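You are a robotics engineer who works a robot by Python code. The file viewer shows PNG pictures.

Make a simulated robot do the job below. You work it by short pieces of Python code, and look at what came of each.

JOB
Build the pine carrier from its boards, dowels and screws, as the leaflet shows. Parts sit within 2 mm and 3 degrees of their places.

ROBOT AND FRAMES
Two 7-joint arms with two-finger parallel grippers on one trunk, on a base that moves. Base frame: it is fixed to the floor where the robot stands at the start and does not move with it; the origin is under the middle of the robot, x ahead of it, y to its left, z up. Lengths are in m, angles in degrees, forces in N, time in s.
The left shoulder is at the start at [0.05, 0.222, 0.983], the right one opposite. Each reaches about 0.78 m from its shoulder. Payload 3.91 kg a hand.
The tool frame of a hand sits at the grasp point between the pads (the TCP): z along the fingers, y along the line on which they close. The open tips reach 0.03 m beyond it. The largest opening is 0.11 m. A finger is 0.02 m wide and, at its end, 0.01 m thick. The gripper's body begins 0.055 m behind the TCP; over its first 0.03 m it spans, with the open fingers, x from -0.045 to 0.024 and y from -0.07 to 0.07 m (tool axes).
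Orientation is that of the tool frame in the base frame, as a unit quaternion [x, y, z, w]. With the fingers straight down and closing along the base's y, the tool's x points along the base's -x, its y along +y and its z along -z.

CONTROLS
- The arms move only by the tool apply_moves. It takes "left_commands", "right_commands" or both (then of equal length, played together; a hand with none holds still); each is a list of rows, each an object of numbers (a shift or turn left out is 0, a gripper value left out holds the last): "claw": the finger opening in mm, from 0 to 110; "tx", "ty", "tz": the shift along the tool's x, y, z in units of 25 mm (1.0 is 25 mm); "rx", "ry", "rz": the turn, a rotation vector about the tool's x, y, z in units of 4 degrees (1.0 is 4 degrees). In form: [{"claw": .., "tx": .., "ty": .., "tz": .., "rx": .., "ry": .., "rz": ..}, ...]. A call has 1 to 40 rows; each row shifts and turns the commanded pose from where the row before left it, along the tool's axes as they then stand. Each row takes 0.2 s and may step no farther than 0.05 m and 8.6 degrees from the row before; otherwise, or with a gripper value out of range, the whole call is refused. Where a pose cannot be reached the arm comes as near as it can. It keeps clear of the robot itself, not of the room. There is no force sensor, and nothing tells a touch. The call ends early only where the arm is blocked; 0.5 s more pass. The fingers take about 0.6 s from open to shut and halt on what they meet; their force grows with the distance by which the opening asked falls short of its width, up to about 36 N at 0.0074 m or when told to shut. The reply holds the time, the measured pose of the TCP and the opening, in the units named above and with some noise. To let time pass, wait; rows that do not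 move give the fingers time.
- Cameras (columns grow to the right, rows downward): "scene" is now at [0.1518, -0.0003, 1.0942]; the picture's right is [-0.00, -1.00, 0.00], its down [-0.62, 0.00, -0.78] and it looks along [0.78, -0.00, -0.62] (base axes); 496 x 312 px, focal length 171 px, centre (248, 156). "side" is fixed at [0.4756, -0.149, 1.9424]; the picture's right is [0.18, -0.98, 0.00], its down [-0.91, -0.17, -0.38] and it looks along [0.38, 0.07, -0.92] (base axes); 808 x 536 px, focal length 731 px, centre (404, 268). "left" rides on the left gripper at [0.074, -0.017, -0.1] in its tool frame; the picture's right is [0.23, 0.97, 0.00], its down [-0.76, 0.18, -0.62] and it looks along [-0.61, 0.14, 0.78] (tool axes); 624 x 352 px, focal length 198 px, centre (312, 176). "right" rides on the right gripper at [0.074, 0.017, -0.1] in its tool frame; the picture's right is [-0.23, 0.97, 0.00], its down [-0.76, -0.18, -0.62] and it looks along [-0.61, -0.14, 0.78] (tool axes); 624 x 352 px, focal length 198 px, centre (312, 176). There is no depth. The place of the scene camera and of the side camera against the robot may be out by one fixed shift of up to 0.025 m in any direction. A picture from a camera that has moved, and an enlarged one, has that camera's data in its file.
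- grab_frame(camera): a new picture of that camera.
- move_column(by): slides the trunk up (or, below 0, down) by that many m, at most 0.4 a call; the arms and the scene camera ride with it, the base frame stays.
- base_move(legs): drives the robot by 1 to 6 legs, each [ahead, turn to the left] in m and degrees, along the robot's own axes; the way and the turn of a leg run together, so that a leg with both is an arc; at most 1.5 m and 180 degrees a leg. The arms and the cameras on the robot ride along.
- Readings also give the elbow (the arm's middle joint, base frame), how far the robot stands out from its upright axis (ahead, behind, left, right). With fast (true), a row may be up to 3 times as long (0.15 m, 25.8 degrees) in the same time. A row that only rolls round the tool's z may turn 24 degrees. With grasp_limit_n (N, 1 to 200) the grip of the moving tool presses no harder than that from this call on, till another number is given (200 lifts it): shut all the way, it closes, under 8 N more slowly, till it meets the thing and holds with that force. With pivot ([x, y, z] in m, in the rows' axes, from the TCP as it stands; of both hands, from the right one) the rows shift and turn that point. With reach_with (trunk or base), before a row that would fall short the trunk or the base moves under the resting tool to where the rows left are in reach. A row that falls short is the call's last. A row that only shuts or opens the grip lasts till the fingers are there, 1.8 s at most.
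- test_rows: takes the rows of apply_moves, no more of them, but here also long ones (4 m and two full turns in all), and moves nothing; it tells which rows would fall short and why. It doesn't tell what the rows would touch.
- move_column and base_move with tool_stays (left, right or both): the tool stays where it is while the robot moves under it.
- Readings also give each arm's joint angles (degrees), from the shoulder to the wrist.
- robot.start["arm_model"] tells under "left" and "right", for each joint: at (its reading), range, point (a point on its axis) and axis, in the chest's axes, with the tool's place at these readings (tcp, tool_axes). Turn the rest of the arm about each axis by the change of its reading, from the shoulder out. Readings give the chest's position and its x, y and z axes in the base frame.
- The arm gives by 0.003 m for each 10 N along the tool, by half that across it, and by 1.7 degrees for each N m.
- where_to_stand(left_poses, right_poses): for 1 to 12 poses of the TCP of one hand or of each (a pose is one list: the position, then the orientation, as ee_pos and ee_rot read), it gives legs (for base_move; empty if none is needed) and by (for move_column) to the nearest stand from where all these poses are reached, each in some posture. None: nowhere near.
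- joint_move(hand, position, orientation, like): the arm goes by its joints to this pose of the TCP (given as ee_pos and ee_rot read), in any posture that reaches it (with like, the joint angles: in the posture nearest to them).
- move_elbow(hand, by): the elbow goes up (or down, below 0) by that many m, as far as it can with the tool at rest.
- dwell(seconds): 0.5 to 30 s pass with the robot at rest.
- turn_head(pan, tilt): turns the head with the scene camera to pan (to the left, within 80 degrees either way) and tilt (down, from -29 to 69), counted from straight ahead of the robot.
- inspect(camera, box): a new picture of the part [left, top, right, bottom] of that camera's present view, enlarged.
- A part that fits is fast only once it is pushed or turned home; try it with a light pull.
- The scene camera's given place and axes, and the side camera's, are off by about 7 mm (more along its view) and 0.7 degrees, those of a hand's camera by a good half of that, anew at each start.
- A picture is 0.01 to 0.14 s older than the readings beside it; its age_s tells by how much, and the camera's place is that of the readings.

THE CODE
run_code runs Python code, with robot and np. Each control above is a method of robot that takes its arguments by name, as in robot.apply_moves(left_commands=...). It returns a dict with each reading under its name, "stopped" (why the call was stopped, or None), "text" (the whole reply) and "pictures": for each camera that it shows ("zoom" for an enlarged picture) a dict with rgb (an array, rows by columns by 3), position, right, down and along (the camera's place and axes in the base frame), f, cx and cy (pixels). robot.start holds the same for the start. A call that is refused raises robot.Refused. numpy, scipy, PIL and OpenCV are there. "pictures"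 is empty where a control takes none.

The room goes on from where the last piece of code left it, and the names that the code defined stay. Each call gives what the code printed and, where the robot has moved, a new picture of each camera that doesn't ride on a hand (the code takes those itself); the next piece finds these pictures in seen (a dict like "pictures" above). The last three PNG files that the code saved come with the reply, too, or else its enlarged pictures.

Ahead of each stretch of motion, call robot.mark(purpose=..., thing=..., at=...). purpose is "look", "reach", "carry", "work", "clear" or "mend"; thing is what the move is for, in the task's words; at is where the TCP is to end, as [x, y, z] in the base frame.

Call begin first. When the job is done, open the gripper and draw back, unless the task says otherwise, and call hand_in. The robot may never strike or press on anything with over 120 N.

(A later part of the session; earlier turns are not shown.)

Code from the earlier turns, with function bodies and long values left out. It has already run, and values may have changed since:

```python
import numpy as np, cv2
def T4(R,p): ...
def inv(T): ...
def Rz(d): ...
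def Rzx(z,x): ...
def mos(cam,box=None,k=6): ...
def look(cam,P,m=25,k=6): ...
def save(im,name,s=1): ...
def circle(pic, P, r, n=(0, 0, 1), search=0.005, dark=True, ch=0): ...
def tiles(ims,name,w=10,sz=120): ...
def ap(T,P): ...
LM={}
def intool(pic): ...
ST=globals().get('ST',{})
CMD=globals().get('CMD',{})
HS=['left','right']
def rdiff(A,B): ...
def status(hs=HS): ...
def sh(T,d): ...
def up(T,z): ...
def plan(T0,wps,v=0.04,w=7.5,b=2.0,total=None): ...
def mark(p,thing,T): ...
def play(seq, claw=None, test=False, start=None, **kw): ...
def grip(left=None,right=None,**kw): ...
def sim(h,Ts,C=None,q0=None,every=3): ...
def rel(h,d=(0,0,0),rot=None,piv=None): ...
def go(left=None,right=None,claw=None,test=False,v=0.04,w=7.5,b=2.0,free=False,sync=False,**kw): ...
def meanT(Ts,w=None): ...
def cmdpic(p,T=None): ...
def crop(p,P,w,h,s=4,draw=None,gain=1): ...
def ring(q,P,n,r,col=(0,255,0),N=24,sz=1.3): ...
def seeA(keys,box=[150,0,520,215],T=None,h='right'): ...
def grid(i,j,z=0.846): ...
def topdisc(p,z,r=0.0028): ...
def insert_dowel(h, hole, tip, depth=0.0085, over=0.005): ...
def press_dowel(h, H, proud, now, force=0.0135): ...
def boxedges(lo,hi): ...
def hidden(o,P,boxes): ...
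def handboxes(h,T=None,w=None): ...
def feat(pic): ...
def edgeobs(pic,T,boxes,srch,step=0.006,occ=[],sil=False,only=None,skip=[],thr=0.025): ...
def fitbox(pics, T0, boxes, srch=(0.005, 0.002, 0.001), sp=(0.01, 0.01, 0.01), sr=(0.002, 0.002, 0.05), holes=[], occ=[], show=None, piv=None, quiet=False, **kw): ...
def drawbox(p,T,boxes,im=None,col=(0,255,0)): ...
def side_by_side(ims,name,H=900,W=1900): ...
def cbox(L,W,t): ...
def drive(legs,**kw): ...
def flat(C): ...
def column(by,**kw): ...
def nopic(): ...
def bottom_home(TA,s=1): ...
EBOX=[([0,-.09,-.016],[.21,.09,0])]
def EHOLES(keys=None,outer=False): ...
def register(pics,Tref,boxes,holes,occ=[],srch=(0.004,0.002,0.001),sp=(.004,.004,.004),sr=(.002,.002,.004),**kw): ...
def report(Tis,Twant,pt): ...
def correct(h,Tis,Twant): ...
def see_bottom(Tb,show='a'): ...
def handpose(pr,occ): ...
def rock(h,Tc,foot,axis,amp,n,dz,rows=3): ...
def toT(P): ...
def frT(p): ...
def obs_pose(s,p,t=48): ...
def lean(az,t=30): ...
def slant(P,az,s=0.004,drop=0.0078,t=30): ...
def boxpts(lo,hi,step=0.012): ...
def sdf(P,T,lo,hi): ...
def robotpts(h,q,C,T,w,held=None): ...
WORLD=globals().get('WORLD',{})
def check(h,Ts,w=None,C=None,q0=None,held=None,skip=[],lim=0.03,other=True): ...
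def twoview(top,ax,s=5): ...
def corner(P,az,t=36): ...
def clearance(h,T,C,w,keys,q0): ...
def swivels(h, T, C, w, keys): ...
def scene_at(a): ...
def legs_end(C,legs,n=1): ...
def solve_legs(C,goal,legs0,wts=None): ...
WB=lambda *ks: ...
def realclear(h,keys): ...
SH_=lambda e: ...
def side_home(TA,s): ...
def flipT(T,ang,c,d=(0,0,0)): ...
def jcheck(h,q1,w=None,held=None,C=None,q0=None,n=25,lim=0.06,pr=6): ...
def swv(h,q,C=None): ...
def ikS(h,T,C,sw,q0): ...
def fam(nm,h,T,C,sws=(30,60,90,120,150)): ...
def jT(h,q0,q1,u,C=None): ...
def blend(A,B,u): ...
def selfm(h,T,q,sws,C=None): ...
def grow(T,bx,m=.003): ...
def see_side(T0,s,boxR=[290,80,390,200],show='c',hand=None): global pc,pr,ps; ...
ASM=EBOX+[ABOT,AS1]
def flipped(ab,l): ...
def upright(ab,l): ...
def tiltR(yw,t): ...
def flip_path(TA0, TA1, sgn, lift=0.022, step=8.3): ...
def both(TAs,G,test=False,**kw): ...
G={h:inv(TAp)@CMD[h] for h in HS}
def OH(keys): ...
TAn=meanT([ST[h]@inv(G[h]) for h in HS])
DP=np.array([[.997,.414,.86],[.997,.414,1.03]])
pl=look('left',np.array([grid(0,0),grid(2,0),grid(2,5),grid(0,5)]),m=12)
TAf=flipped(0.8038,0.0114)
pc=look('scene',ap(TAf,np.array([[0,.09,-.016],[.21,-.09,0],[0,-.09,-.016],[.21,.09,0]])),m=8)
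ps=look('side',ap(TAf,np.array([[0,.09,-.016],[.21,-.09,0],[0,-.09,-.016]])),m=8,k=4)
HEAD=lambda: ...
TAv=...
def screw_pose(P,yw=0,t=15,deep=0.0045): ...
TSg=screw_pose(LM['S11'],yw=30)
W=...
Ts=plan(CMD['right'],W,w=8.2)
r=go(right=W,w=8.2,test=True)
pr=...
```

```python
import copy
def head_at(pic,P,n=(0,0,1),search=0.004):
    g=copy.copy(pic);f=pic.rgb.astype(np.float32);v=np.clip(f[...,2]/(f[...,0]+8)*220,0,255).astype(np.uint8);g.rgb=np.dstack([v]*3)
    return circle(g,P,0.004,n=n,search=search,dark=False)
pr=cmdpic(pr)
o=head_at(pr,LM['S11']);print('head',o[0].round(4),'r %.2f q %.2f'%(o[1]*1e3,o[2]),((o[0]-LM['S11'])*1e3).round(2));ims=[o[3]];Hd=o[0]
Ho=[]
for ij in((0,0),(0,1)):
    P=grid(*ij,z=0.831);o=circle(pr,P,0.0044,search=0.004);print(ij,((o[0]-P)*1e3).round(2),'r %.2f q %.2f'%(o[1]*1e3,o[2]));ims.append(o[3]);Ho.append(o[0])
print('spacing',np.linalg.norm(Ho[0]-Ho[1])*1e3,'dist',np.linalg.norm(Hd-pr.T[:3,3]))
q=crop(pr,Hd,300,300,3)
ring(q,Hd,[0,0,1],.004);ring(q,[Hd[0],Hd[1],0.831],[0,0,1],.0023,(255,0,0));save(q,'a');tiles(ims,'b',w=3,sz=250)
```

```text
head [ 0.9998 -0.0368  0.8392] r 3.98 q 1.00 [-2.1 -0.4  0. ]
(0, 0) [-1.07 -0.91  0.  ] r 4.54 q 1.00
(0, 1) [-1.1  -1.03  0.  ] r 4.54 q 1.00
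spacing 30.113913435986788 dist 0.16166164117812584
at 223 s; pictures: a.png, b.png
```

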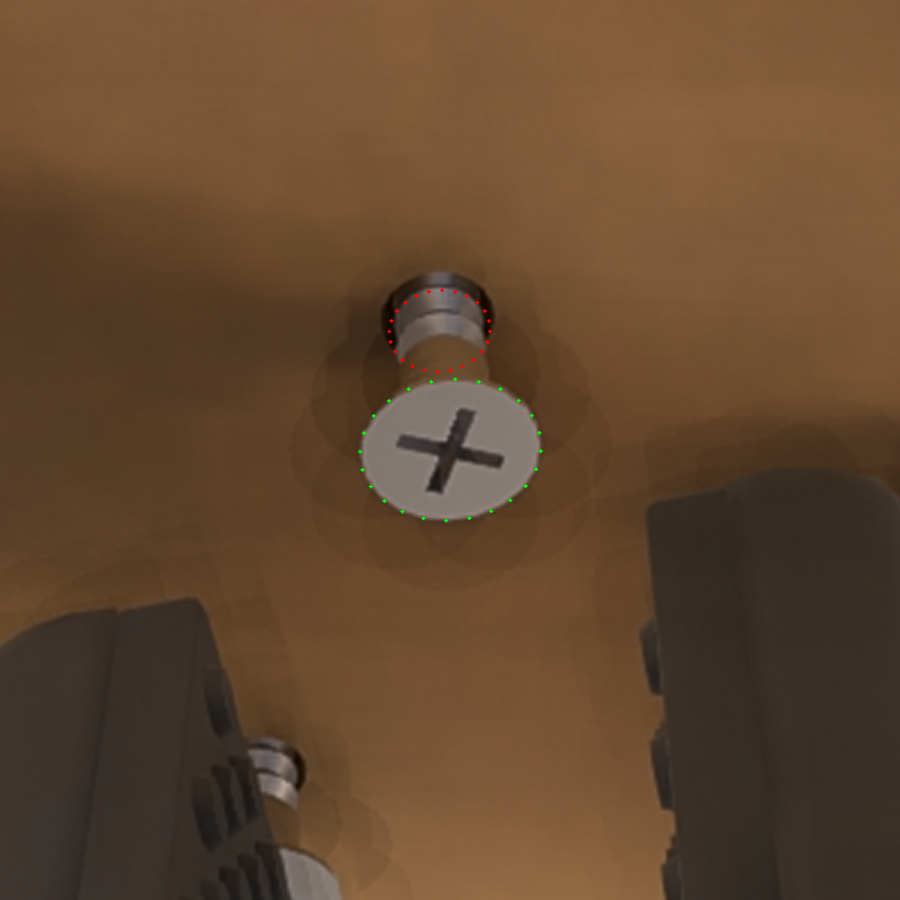

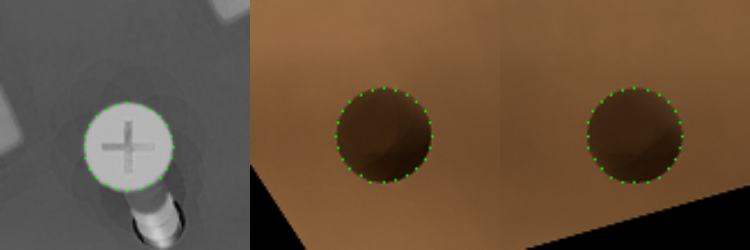

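```python
TSg=screw_pose(Hd+[-.0002,0,.0003],yw=30)
mark('reach','screw',TSg)
go(right=[(up(TSg,0.012),0.008),(TSg,0.006)],b=1.5)
grip(right=0,grasp_limit_n=15);status(['right'])
p1=mos('right',[275,105,360,175])
mark('carry','screw',up(TSg,0.045))
go(right=[(up(TSg,0.012),0.006),(up(TSg,0.045),0.012)],b=1.5);status(['right'])
p2=mos('right',[275,95,360,165]);pl=look('left',ap(CMD['right'],[0,0,0.03]),m=25) 
side_by_side([p1,p2],'a',H=800);save(pl.rgb[::-1,::-1],'b',3)
```

```text
right p=[ 0.9925 -0.0397  0.8633] z=[ 0.225  0.134 -0.965] x=[-0.834 -0.485 -0.262] w=6.5 q=[ 53   9 -54  54  44 -74   4] | meas-cmd mm [-1.4   0.34 -0.86] deg [ 0.24 -0.11  0.21] elb [ 0.703 -0.214  1.07 ]
t 225.5 chest [0.409 0.039 1.235] yaw -0.1
right p=[ 0.9937 -0.0398  0.9089] z=[ 0.226  0.134 -0.965] x=[-0.834 -0.485 -0.262] w=6.5 q=[ 56  11 -53  61  45 -80   6] | meas-cmd mm [-0.21  0.25 -0.21] deg [ 0.22 -0.11  0.19] elb [ 0.708 -0.226  1.078]
t 228.3 chest [0.409 0.039 1.235] yaw -0.1
at 228 s; pictures: scene, side, a.png, b.png
```

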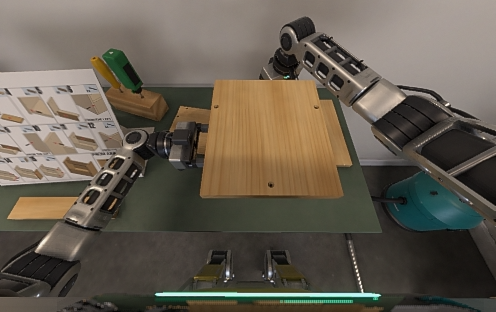

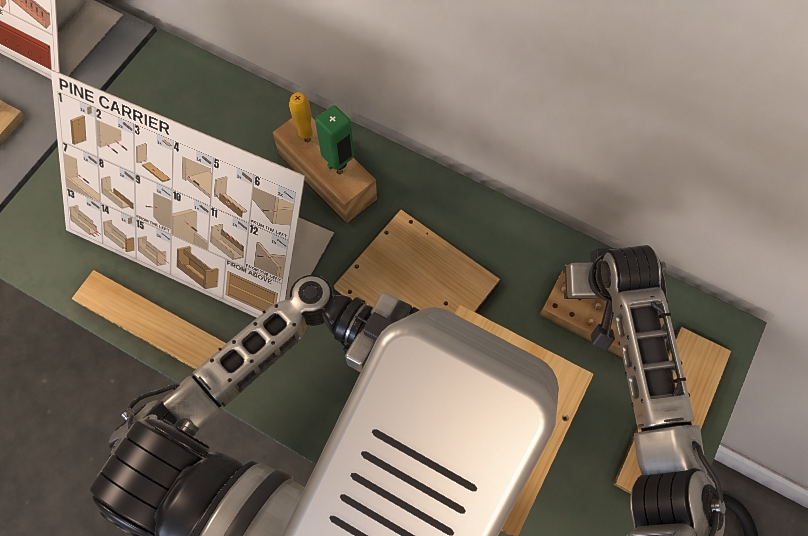

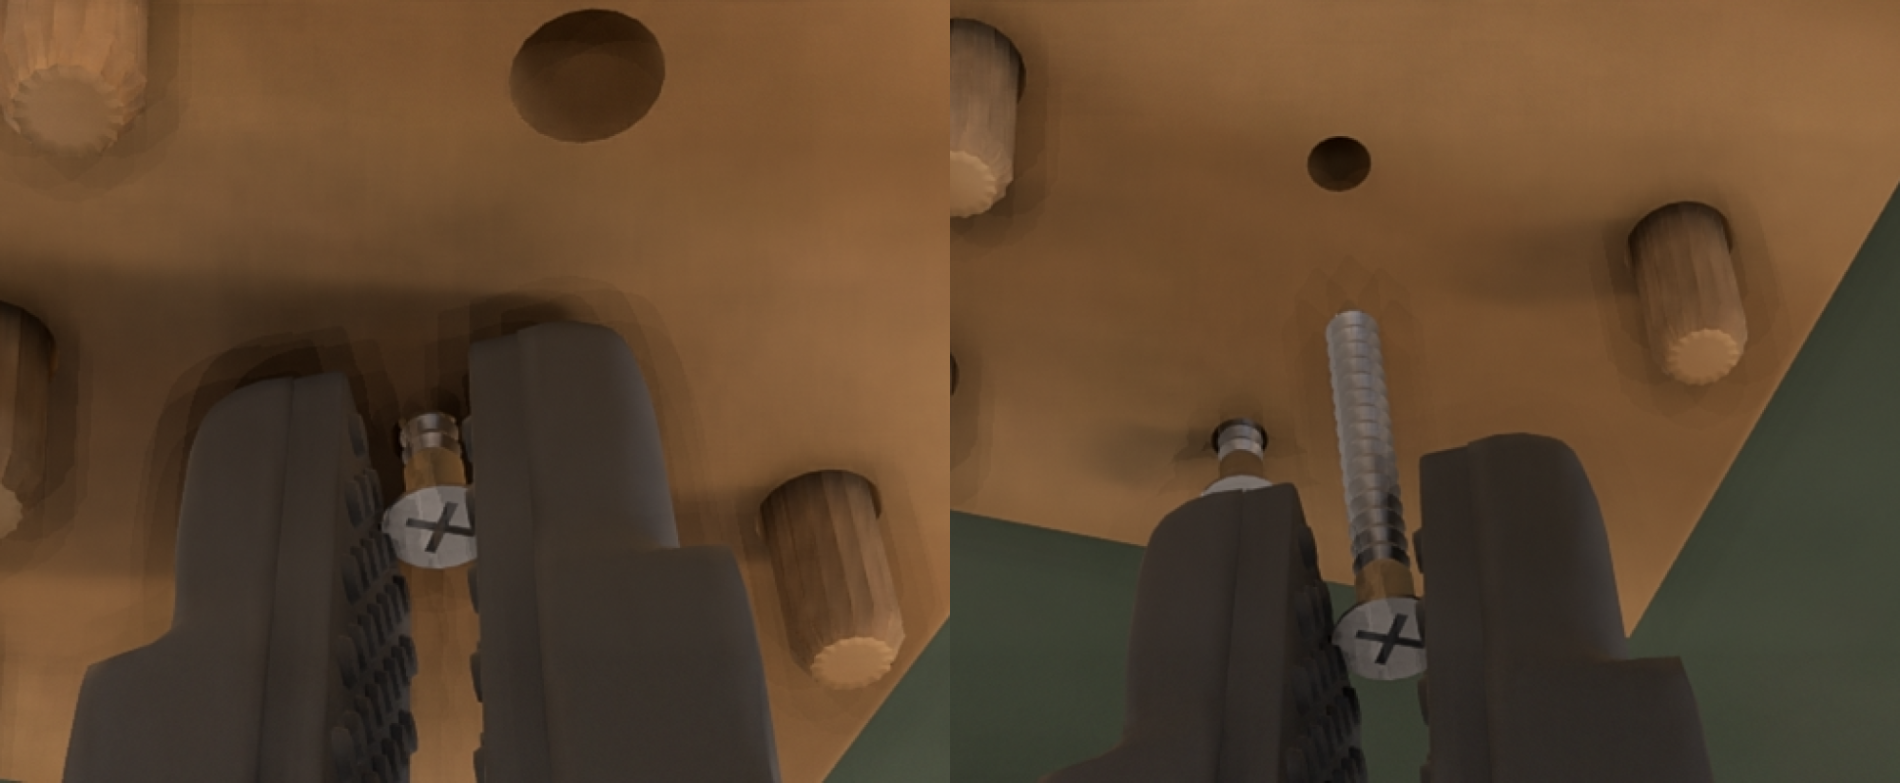

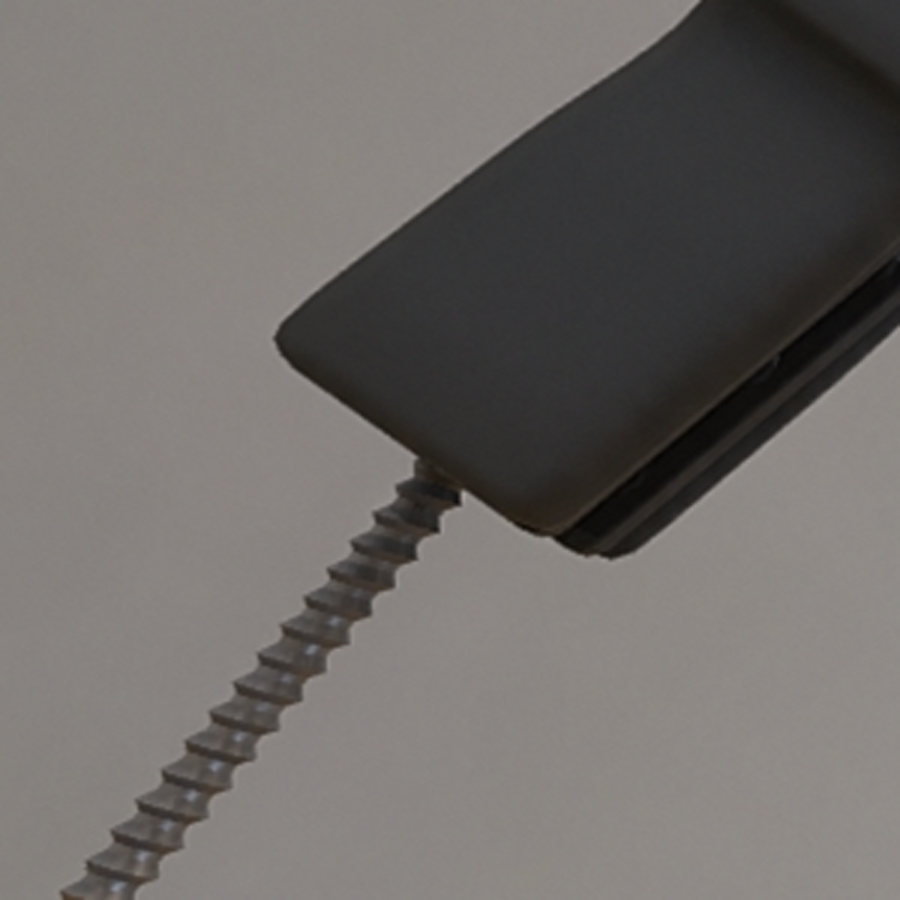

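```python
HdT=ap(inv(TSg),Hd);axT=TSg[:3,:3].T@np.array([0,0,-1.])
p2t=intool(p2);o=head_at(p2t,HdT,n=-axT,search=0.002);print('head in tool',HdT.round(4),o[0].round(4),o[1],o[2])
Pw=ap(ST['right'],HdT);pl=look('left',np.array([Pw,Pw-[0,0,0.045]]),m=14)
def screwdraw(q,top,ax,L=0.035):
    ring(q,top,ax,.004,(255,0,0),N=16)
    for d in(0.02,0.03,0.035,0.04): ring(q,top+ax*d,ax,.002,(0,255,0),N=10)
q1=crop(pl,Pw-[0,0,0.025],450,450,2);screwdraw(q1,Pw,np.array([0,0,-1.]))
q2=crop(p2t,HdT+axT*0.018,300,300,3);screwdraw(q2,HdT,axT)
side_by_side([q1.rgb[::-1,::-1],q2],'a')
```

```text
head in tool [-0.0001 -0.0001  0.0258] [-0.0009 -0.      0.0261] 0.003956320397552677 0.625
at 228 s; pictures: a.png
```

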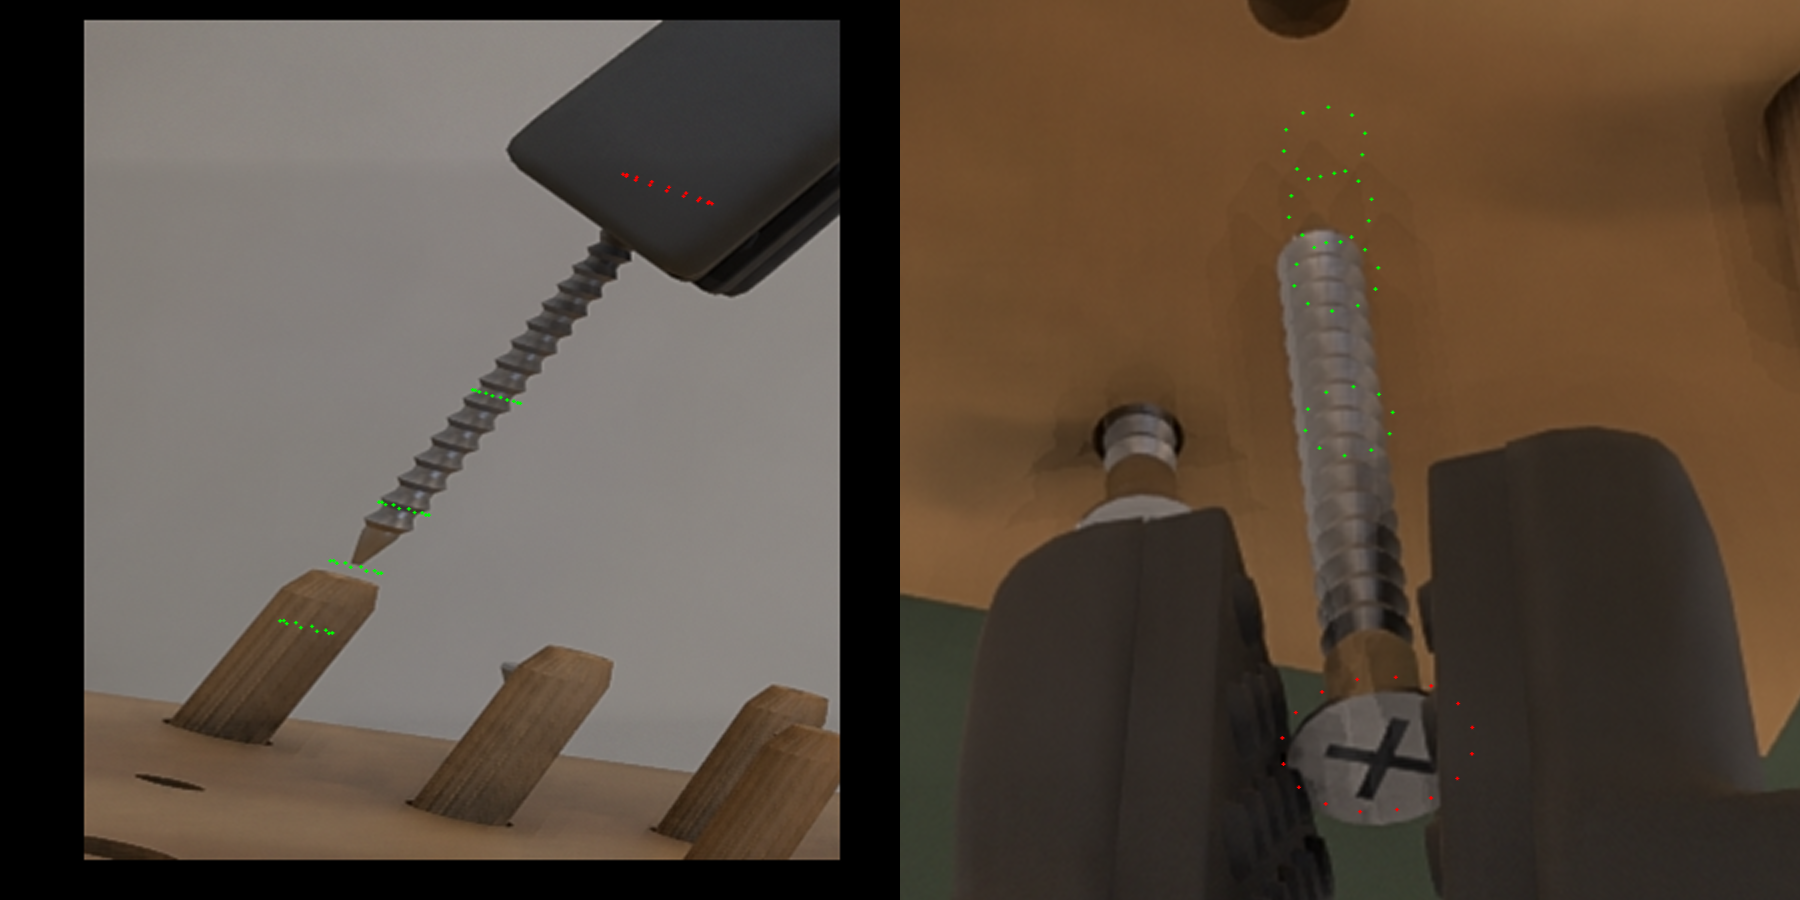

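```python
pc=look('scene',ap(TAf,np.array([[0,.09,-.016],[.21,-.09,0],[0,-.09,-.016],[.21,.09,0]])),m=8)
TAv=fitbox([pc],TAv,EBOX,holes=OH(['ss+','ss-','hs']),srch=(0.005,0.002,0.001),sp=(.004,.004,.001),sr=(.01,.01,.01),piv=[.064,.082,-.016]);print(rdiff(TAv,flipped(0,0)))
TAf=TAv.copy();WORLD['asm']=(TAf,ASM)
HdT=np.array([-.0007,0,.026]);HO=ap(TAv,[.064,.082,-.016]);print(HO)
def hold_at(R,Ptool,P): return T4(R,np.asarray(P)-R@Ptool)
Rs=tiltR(85,15);Th=hold_at(Rs,HdT,HO+[0,0,0.035+0.008])
W=[T4(tiltR(38,15),[0.965,-0.07,1.04]),T4(tiltR(55,15),[0.87,-0.05,1.20]),up(Th,0.025),(Th,0.012)]
Ts=plan(CMD['right'],W,w=8.2);SCR=(T4(Rzx(axT,[1,0,0]),HdT),[([-.002,-.002,0],[.002,.002,.035])])
check('right',Ts,held=SCR,lim=0.06);sim('right',Ts,every=4)
r=go(right=W,w=8.2,test=True);nopic()
```

```text
box p [0.8018 0.0148 1.081 ] shift mm [-0.99  3.56 -1.87] rot [-0.63 -0.32 -0.11] sd [0.06 0.04 0.1 ] [0.05 0.05 0.02] holes 3
    0y-z-:-0.00(34) 0y+z-:0.01(35) 0x-z-:0.03(30) 0x+z-:-0.01(30) 0x+z+:-0.00(30) 0x+y-:0.02(2) 0x+y+:0.00(2)
[ 0.0393 -0.2781 -0.0528]
[0.7378 0.0968 1.0968]
right 18 rows, end q [106.  16. -84. 109. 106. -80.  10.] limit margin 26 err 0.000 | fore-asm 45@0, fing-block 56@0, held-table 58@0, held-block 27@0, cam-asm 57@3, held-asm 8@17, fing-asm 36@17
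   0 [ 58.  13. -56.  62.  48. -80.   8.] err 0.000 elb [ 0.71 -0.23  1.09]
   4 [ 77.  28. -70.  82.  74. -87.  11.] err 0.000 elb [ 0.73 -0.31  1.18]
   8 [102.  34. -82.  95.  99. -89.  10.] err 0.000 elb [ 0.71 -0.33  1.29]
   12 [108.  24. -83. 106. 108. -84.  10.] err 0.000 elb [ 0.72 -0.29  1.33]
   16 [107.  16. -84. 109. 106. -80.  10.] err 0.000 elb [ 0.74 -0.25  1.32]
   17 [106.  16. -84. 109. 106. -80.  10.] err 0.000 elb [ 0.74 -0.25  1.32]
18 rows: every row is in reach
at 228 s; pictures: scene, side
```

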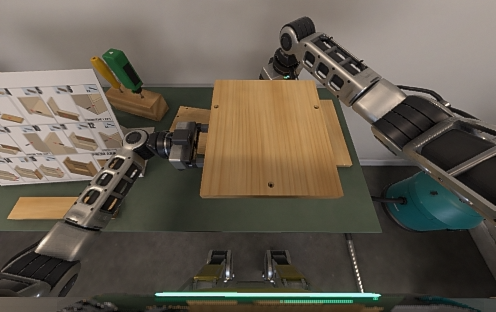

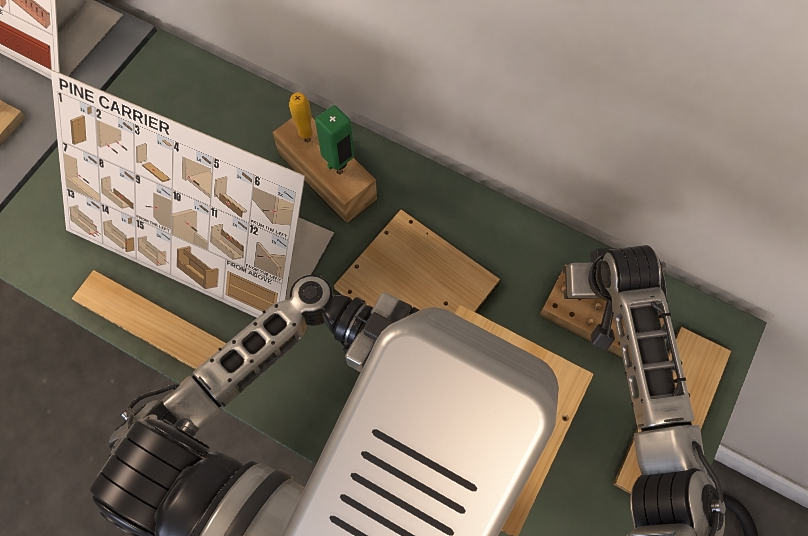

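```python
mark('carry','screw',Th)
go(right=W,w=8.2);status(['right']);realclear('right',['asm'])
def screw_views(h,HO,HdT,axT,TE,keys):
    global pr,pc
    pr=cmdpic(mos(h,[270,70,365,165]));pc=look('scene',np.array([HO,HO+[0,0,.05]]),m=12)
    o=circle(pr,HO,.0042,search=0.004);o2=circle(pc,HO,.0042,search=0.003)
    print('hole by hand cam',None if o is None else (((o[0]-HO)*1e3).round(2),round(o[1]*1e3,2),o[2]),'by head',None if o2 is None else (((o2[0]-HO)*1e3).round(2),round(o2[1]*1e3,2),o2[2]))
    top=ap(CMD[h],HdT);ax=CMD[h][:3,:3]@axT;ims=[]
    for p,s in((pr,3),(pc,3)):
        q=crop(p,top+ax*0.025,260,330,s);ring(q,top,ax,.004,(255,0,0),N=16);ring(q,top+ax*.0315,ax,.002,N=10);ring(q,top+ax*.035,ax,.0001,(255,0,255),N=1,sz=2.5);ring(q,HO,[0,0,1],.0042,(0,200,255));ims.append(q)
    side_by_side(ims,'a');return o,o2
o,o2=screw_views('right',HO,HdT,axT,TAv,None)
```

```text
right p=[0.7362 0.0906 1.1623] z=[ 0.026  0.264 -0.964] x=[-0.083 -0.961 -0.265] w=6.5 q=[ 89  12 -68 110  93 -96  13] | meas-cmd mm [-0.99  1.13 -2.43] deg [ 0.34 -0.24  0.01] elb [ 0.754 -0.227  1.241]
t 232.3 chest [0.41  0.038 1.236] yaw -0.1
swivel -104 {'asm': 142}
hole by hand cam (array([ 2.09, -1.23,  0.  ]), np.float64(3.98), np.float64(0.6527777777777778)) by head (array([-0.17,  0.  ,  0.  ]), np.float64(4.17), np.float64(0.9583333333333334))
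at 232 s; pictures: scene, side, a.png
```

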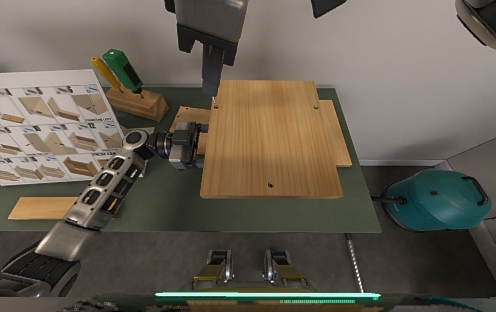

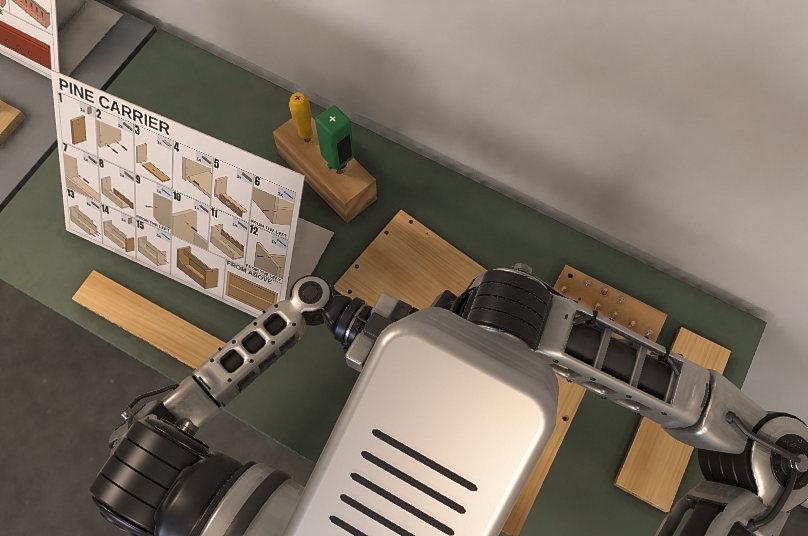

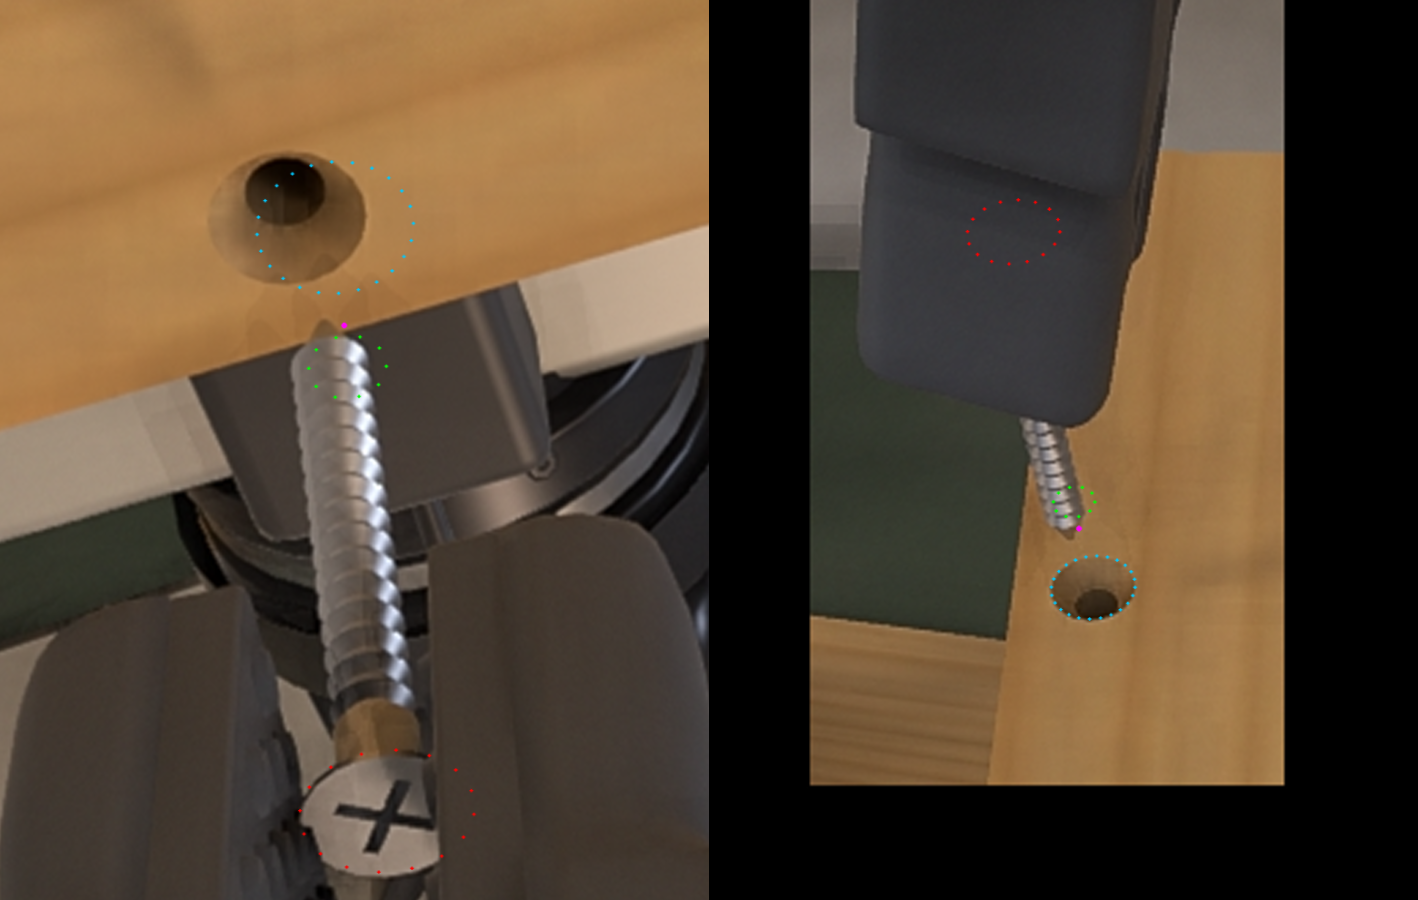

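```python
T1=rel('right',[.0017,-.001,-.004]);T2=rel('right',[.0022,-.001,-.0225])
mark('carry','screw',T2)
go(right=[(T1,0.003),(T2,0.005)],b=1.5);status(['right'])
p1=mos('right',[275,95,360,165]);c1=look('scene',np.array([HO,HO+[0,0,.03]]),m=12)
side_by_side([p1,c1],'a',H=700)
```

```text
right p=[0.7387 0.0876 1.1419] z=[ 0.026  0.263 -0.964] x=[-0.082 -0.961 -0.264] w=6.5 q=[ 87  13 -70 111  91 -95  13] | meas-cmd mm [-0.7  -0.81 -0.34] deg [ 0.31 -0.22  0.06] elb [ 0.753 -0.231  1.229]
t 234.0 chest [0.41  0.038 1.236] yaw -0.1
at 234 s; pictures: scene, side, a.png
```

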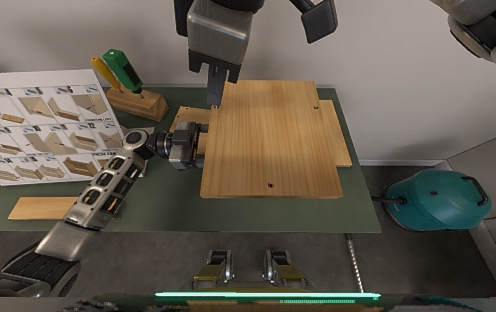

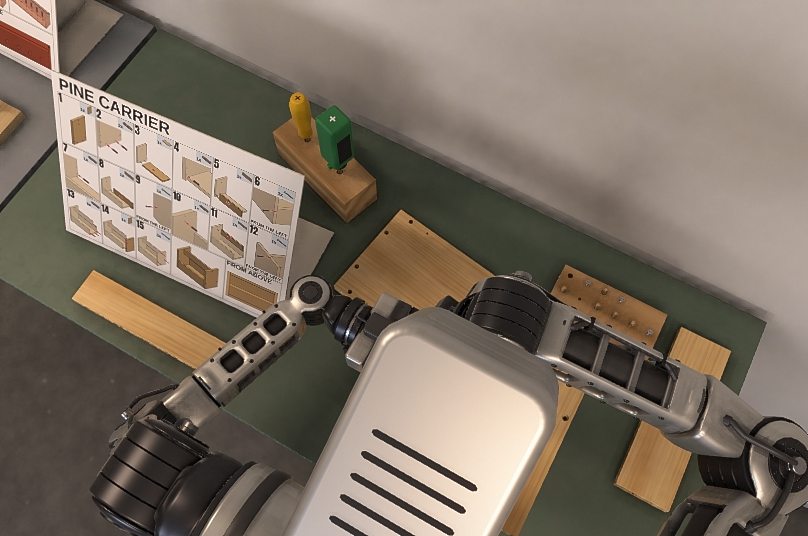

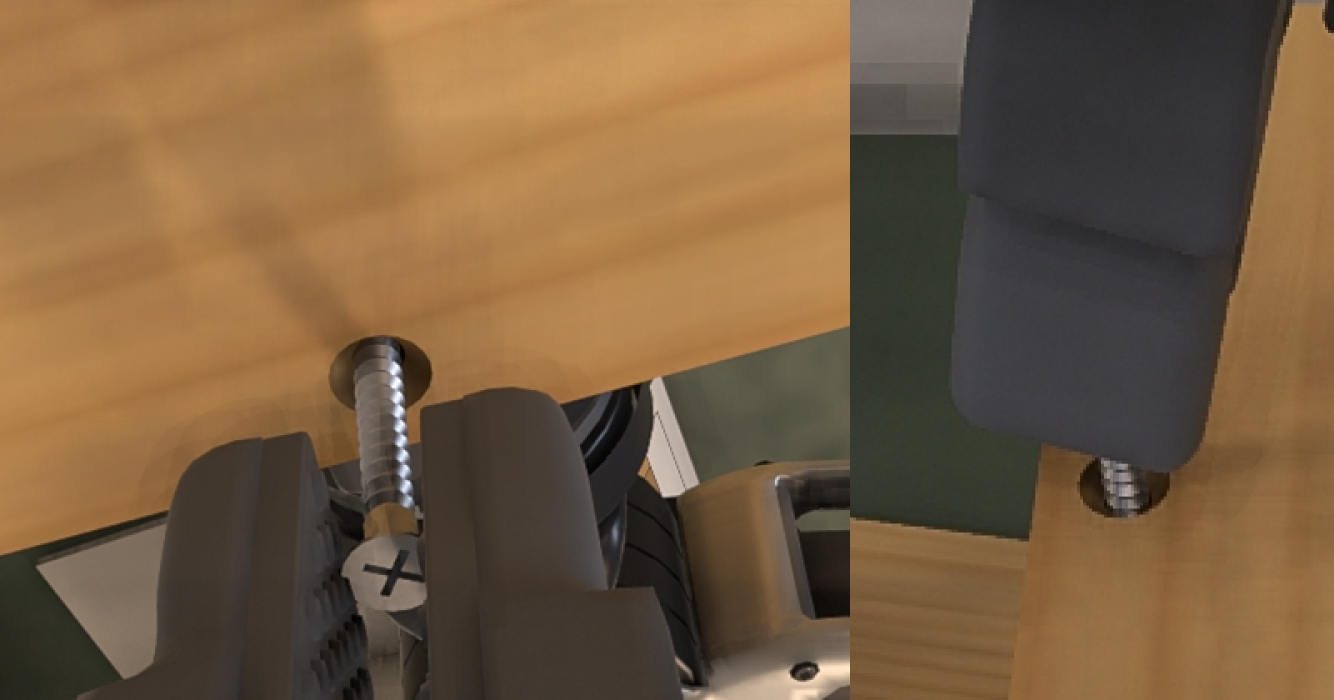

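```python
TRg=flipped(0,0);TRg[:3,3]=TAf[:3,3]+[0.0012,0,0];TRg=TRg@G['right'];print(TRg.round(4))
W=[(rel('right',[0,-0.006,0.03]),0.02),T4(tiltR(90,45),[0.77,-0.115,1.16]),sh(TRg,[0,-0.10,0.05]),(sh(TRg,[0,-0.055,0]),0.025),(TRg,0.016)]
Ts=plan(CMD['right'],W,w=8.2);check('right',Ts,w=0.04,lim=0.05)
r=go(right=W,w=8.2,test=True)
if 'short' not in r['text']:
    mark('clear','screw',W[0][0]);grip(right=36,grasp_limit_n=200)
    p1=cmdpic(mos('right',[275,95,360,165]));c1=look('scene',np.array([HO,HO+[0,0,.03]]),m=12)
    side_by_side([p1,c1],'a',H=700)
```

```text
[[ 0.     -1.      0.      0.7952]
 [ 0.      0.      1.     -0.0396]
 [-1.     -0.      0.      0.965 ]
 [ 0.      0.      0.      1.    ]]
right 21 rows, end q [  7.  21. -13.  93. 111. -77. -85.] limit margin 20 err 0.000 | fing-asm 11@18, cam-side2 47@16, body-asm 31@20
21 rows: every row is in reach
at 235 s; pictures: scene, side, a.png
```

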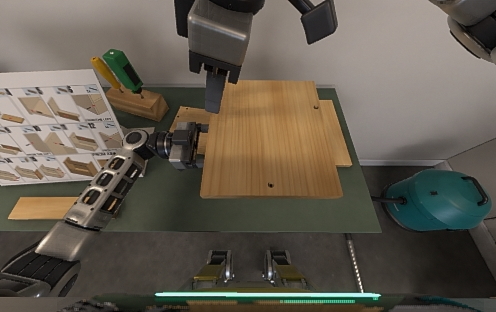

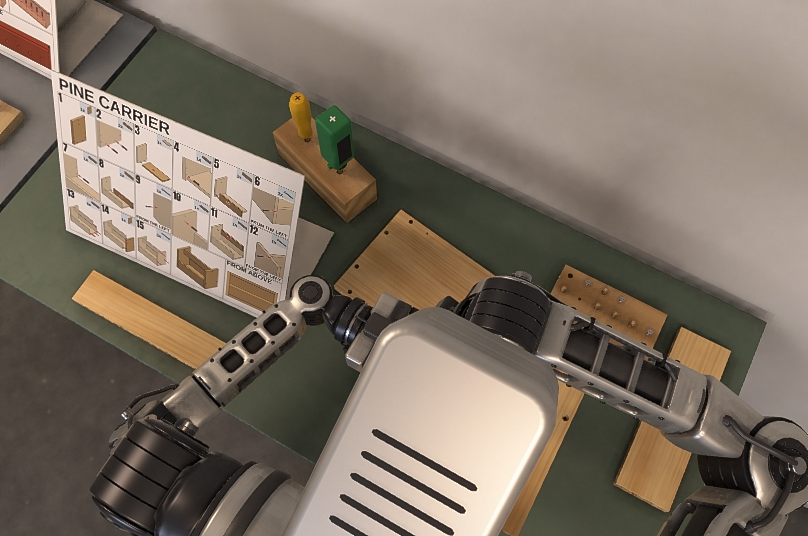

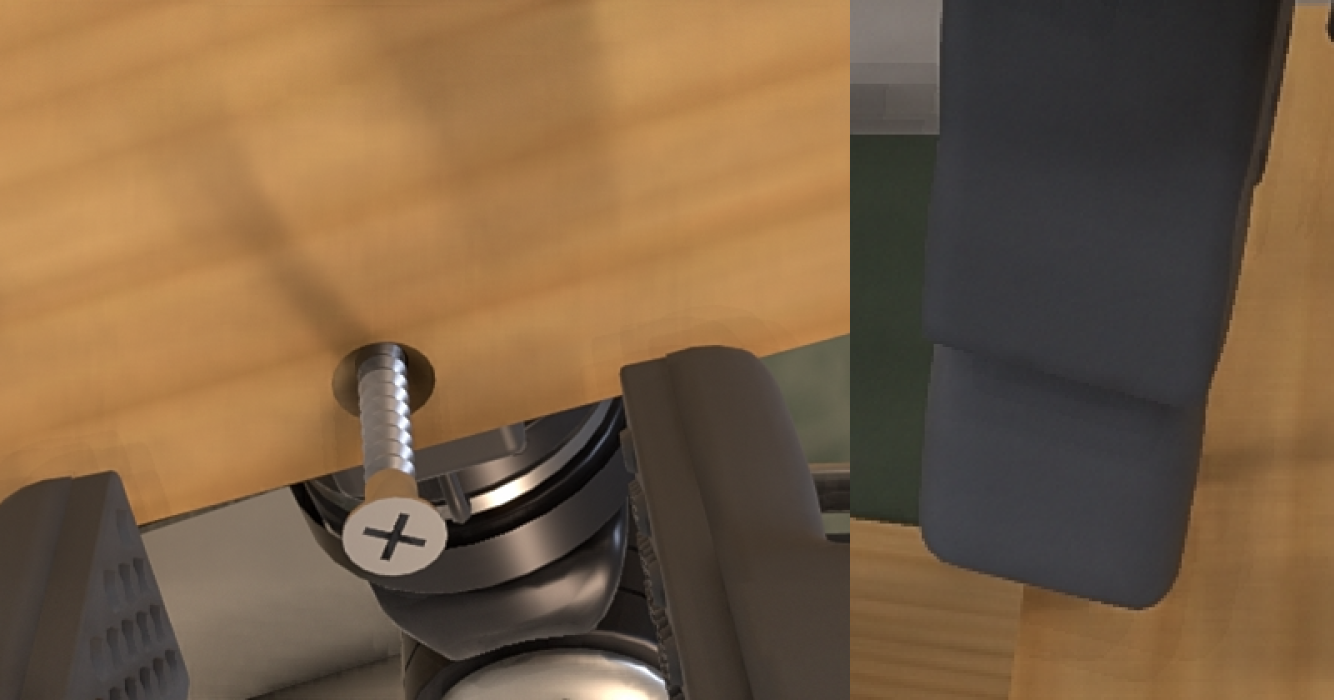

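```python
mark('reach','bottom',TRg)
go(right=W,w=8.2);status(['right'])
def fit_pinch(h,TA,bx,piv,box=[170,0,470,220],show='b'):
    p=cmdpic(mos(h,box,k=3))
    T=fitbox([p],TA,bx,occ=handboxes(h,CMD[h])+handboxes('left' if h=='right' else 'right'),srch=(0.005,0.002,0.001),sp=(.004,.004,.004),sr=(.006,.006,.006),show=show,piv=piv);return T
Tr=fit_pinch('right',TAf,ASM,[.008,-.0735,.115]);print('hand in assembly frame',(inv(Tr)@CMD['right']).round(4))
c1=look('scene',np.array([HO,HO+[0,0,.03]]),m=14)
o=circle(c1,HO,.0042,search=0.003);print(o[0]-HO,o[1:3])
for hgt in(0.016,0.018,0.02):
    o1=head_at(c1,HO+[0,0,hgt],search=0.003);o2=head_at(p1,HO+[0.002,-.001,hgt],search=0.004);print(hgt,((o1[0]-HO)*1e3).round(2),round(o1[1]*1e3,2),o1[2],((o2[0]-HO)*1e3).round(2),round(o2[1]*1e3,2))
print(((circle(p1,HO+[.002,-.001,0],.0042,search=0.003)[0]-HO)*1e3).round(2))
save(c1,'a',3)
```

```text
right p=[ 0.7942 -0.0393  0.9647] z=[-0.001  1.     0.002] x=[ 0.001  0.002 -1.   ] w=35.6 q=[ 17  39 -38  92 135 -60 -98] | meas-cmd mm [-0.98  0.34 -0.38] deg [ 0.12 -0.08  0.05] elb [ 0.543 -0.363  1.012]
t 239.1 chest [0.41  0.038 1.236] yaw -0.1
box p [0.8048 0.0159 1.0809] shift mm [2.72 0.9  0.1 ] rot [-0.11  0.37  0.35] sd [0.15 0.47 1.04] [0.21 0.06 0.07] holes 0
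    0y+z+:-0.06(20) 0x+z-:-0.06(6) 0x-y-:-0.03(15) 0x+y-:0.04(45) 0x+y+:-0.01(34) 0y-z-:-0.65(2)
hand in assembly frame [[-0.0016  1.     -0.0052  0.0098]
 [ 0.0012  0.0052  1.     -0.0554]
 [ 1.      0.0016 -0.0012  0.116 ]
 [ 0.      0.      0.      1.    ]]
[ 0.     -0.0001  0.    ] (np.float64(0.0041689460157688365), np.float64(0.8333333333333334))
0.016 [ 2.77 -1.49 16.  ] 3.91 0.7638888888888888 [ 2.27  0.18 16.  ] 4.12
0.018 [ 0.68 -2.01 18.  ] 3.87 0.7638888888888888 [ 1.81 -1.81 18.  ] 4.04
0.02 [-1.4  -2.52 20.  ] 3.82 0.7638888888888888 [ 1.35 -3.79 20.  ] 3.97
[ 1.74 -1.13  0.  ]
at 239 s; pictures: scene, side, b.png, a.png
```

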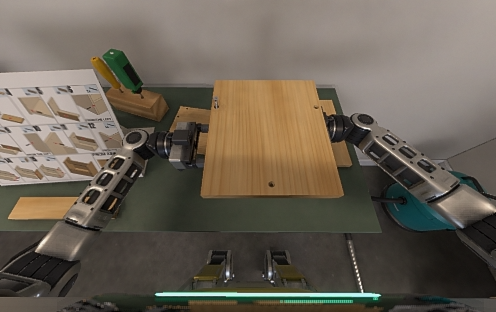

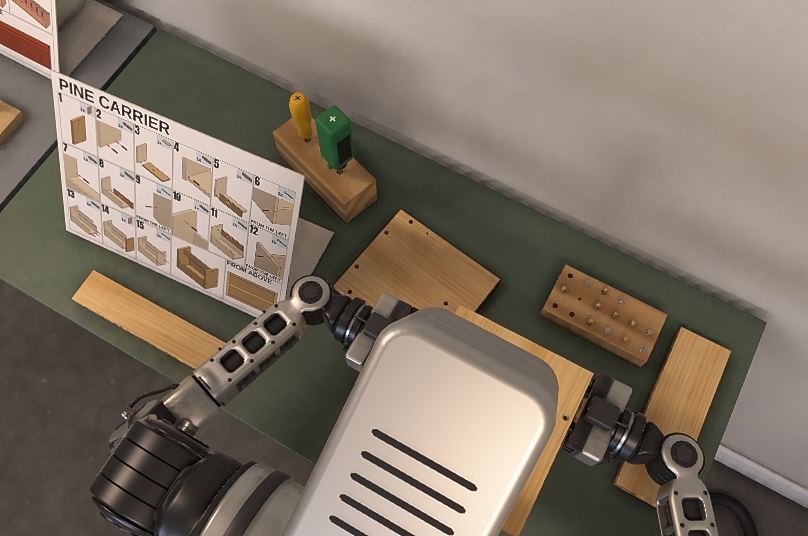

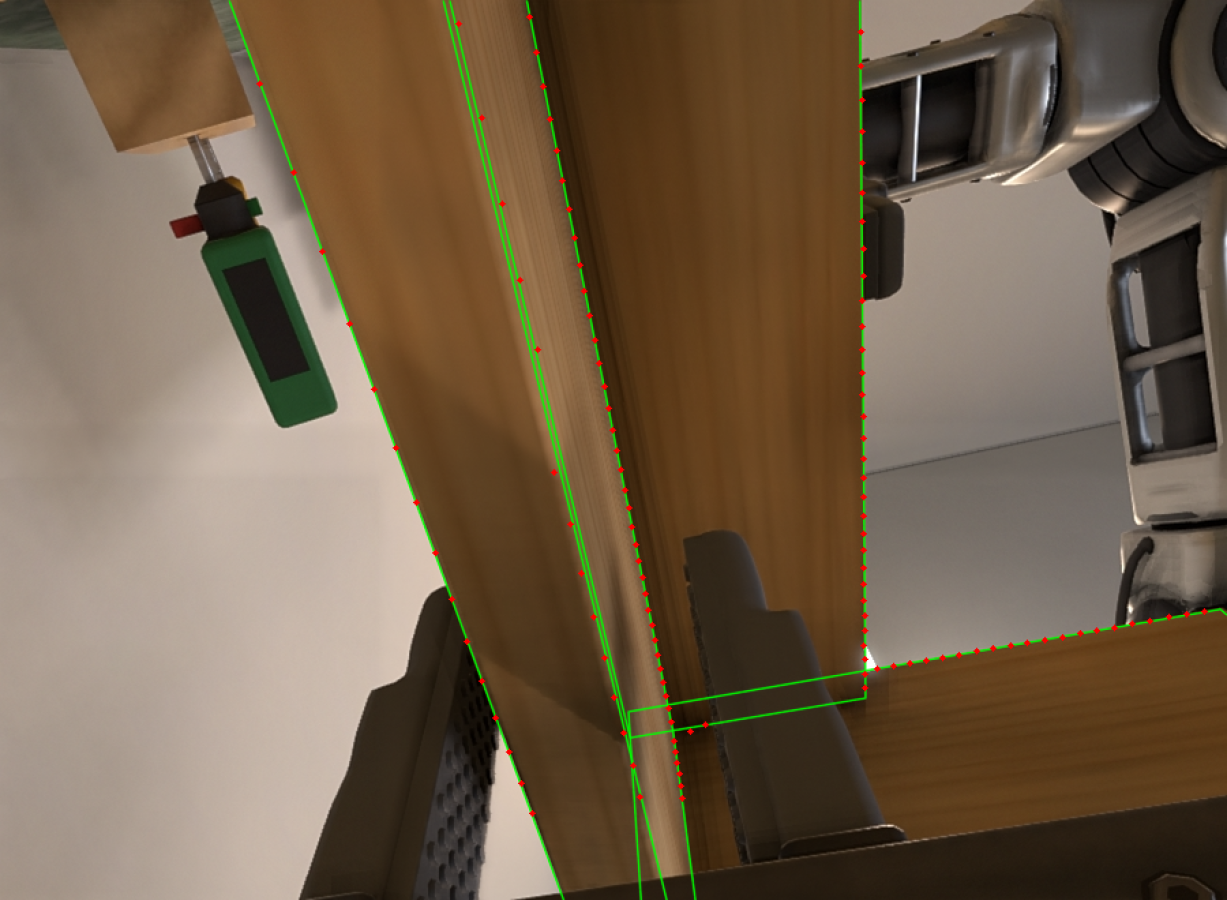

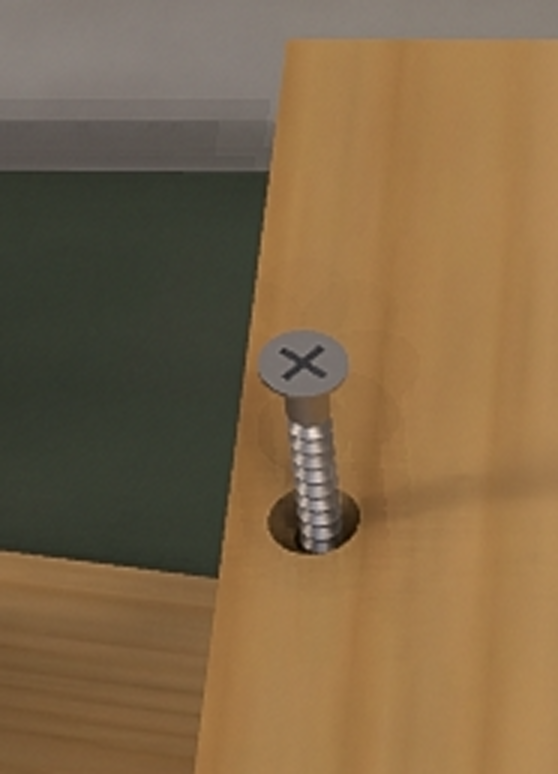

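```python
pr=look('right',DP,m=18);pc=look('scene',DP,m=16);ps=look('side',DP,m=22);PD=[pr,pc,ps]
for p in PD: print(p.rgb.shape)
# cross on top and hole, picked by thresholding
def blob(p,P,r,fn):
    u=p.p(P);x0,y0=(u-r).astype(int);im=p.rgb[y0:y0+2*r,x0:x0+2*r].astype(np.float32);m=fn(im);ys,xs=np.nonzero(m);return np.array([xs.mean()+x0+.5,ys.mean()+y0+.5])
wh=lambda im:(im[...,0]>120)&(im[...,2]>100)
u1=blob(pc,[.997,.414,1.026],22,wh);u2=blob(ps,[.997,.414,1.026],50,wh);print(u1,u2)
def tri3(obs):
    A=np.zeros((3,3));b=np.zeros(3)
    for p,uv in obs: d=p.ray(uv);M=np.eye(3)-np.outer(d,d);A+=M;b+=M@p.T[:3,3]
    P=np.linalg.solve(A,b);return P,[round(float(np.linalg.norm(p.p(P)-uv)),2) for p,uv in obs]
Ptop,e=tri3([(pc,u1),(ps,u2)]);print('top',Ptop.round(4),e)
TD=T4(Rz(-17),Ptop)
for wx,wy,L in((.036,.036,.11),(.038,.038,.11),(.04,.04,.11)):
    DB=[([-wx/2,-wy/2,-L],[wx/2,wy/2,0])]
    T=fitbox(PD,TD,DB,srch=(0.005,0.002,0.002),sp=(.002,.002,.002),sr=(.03,.03,.1),sil=True,show='a' if wx==.038 else None)
```

```text
(666, 408, 3)
(480, 396, 3)
(606, 312, 3)
[ 99.5143 101.2286] [136.2277 142.7775]
top [0.9944 0.4113 1.0307] [1.63, 2.72]
box p [0.9968 0.4137 1.0266] shift mm [ 2.43  2.41 -4.12] rot [0.27 0.5  8.46] sd [0.26 0.28 0.24] [0.24 0.24 0.45] holes 0
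    0y+z-:-1.35(5) 0x-z+:-0.67(4) 0x+z-:-0.31(5) 0x-y+:0.02(18) 0x+y-:0.11(18) 1y-z-:-0.15(4) 1y+z+:-1.49(1) 1x-z-:0.22(3) 1x+z+:-1.35(3) 1x-y+:0.33(18) 1x+y-:1.96(8) 2y-z-:0.05(5) 2y+z+:-0.01(4) 2x-z-:0.76(4) 2x+z+:1.04(4) 2x-y+:-0.03(18) 2x+y-:-1.34(17)
box p [0.9959 0.4118 1.0278] shift mm [ 1.55  0.53 -2.96] rot [ 0.97 -0.48  1.24] sd [0.22 0.2  0.21] [0.16 0.17 0.46] holes 0
    0y+z-:0.57(6) 0x-z+:-1.36(4) 0x+z-:-0.54(6) 0x-y+:1.43(18) 0x+y-:0.19(18) 1y-z-:-0.84(6) 1x-z-:-0.81(6) 1x-y+:0.35(18) 1x+y-:-0.44(18) 2y-z-:-0.04(6) 2y+z+:-0.27(6) 2x-z-:0.11(6) 2x+z+:0.05(6) 2x-y+:-0.09(18) 2x+y-:0.25(18)
box p [0.9979 0.4138 1.0277] shift mm [ 3.57  2.5  -3.03] rot [ 0.03  0.43 -9.21] sd [0.31 0.33 0.2 ] [0.29 0.23 0.27] holes 0
    0y+z-:-0.06(6) 0x-z-:0.55(6) 0x+z+:-1.63(3) 0x-y-:-0.03(17) 0x+y+:0.08(18) 1y-z-:-0.43(6) 1x-z-:-1.09(6) 1x-y+:0.39(17) 1x+y-:-0.60(18) 2y-z-:0.17(5) 2y+z+:-2.35(1) 2x-z-:0.29(6) 2x+z+:-1.04(4) 2x-y+:-0.12(17) 2x+y-:0.14(18)
at 239 s; pictures: a.png
```

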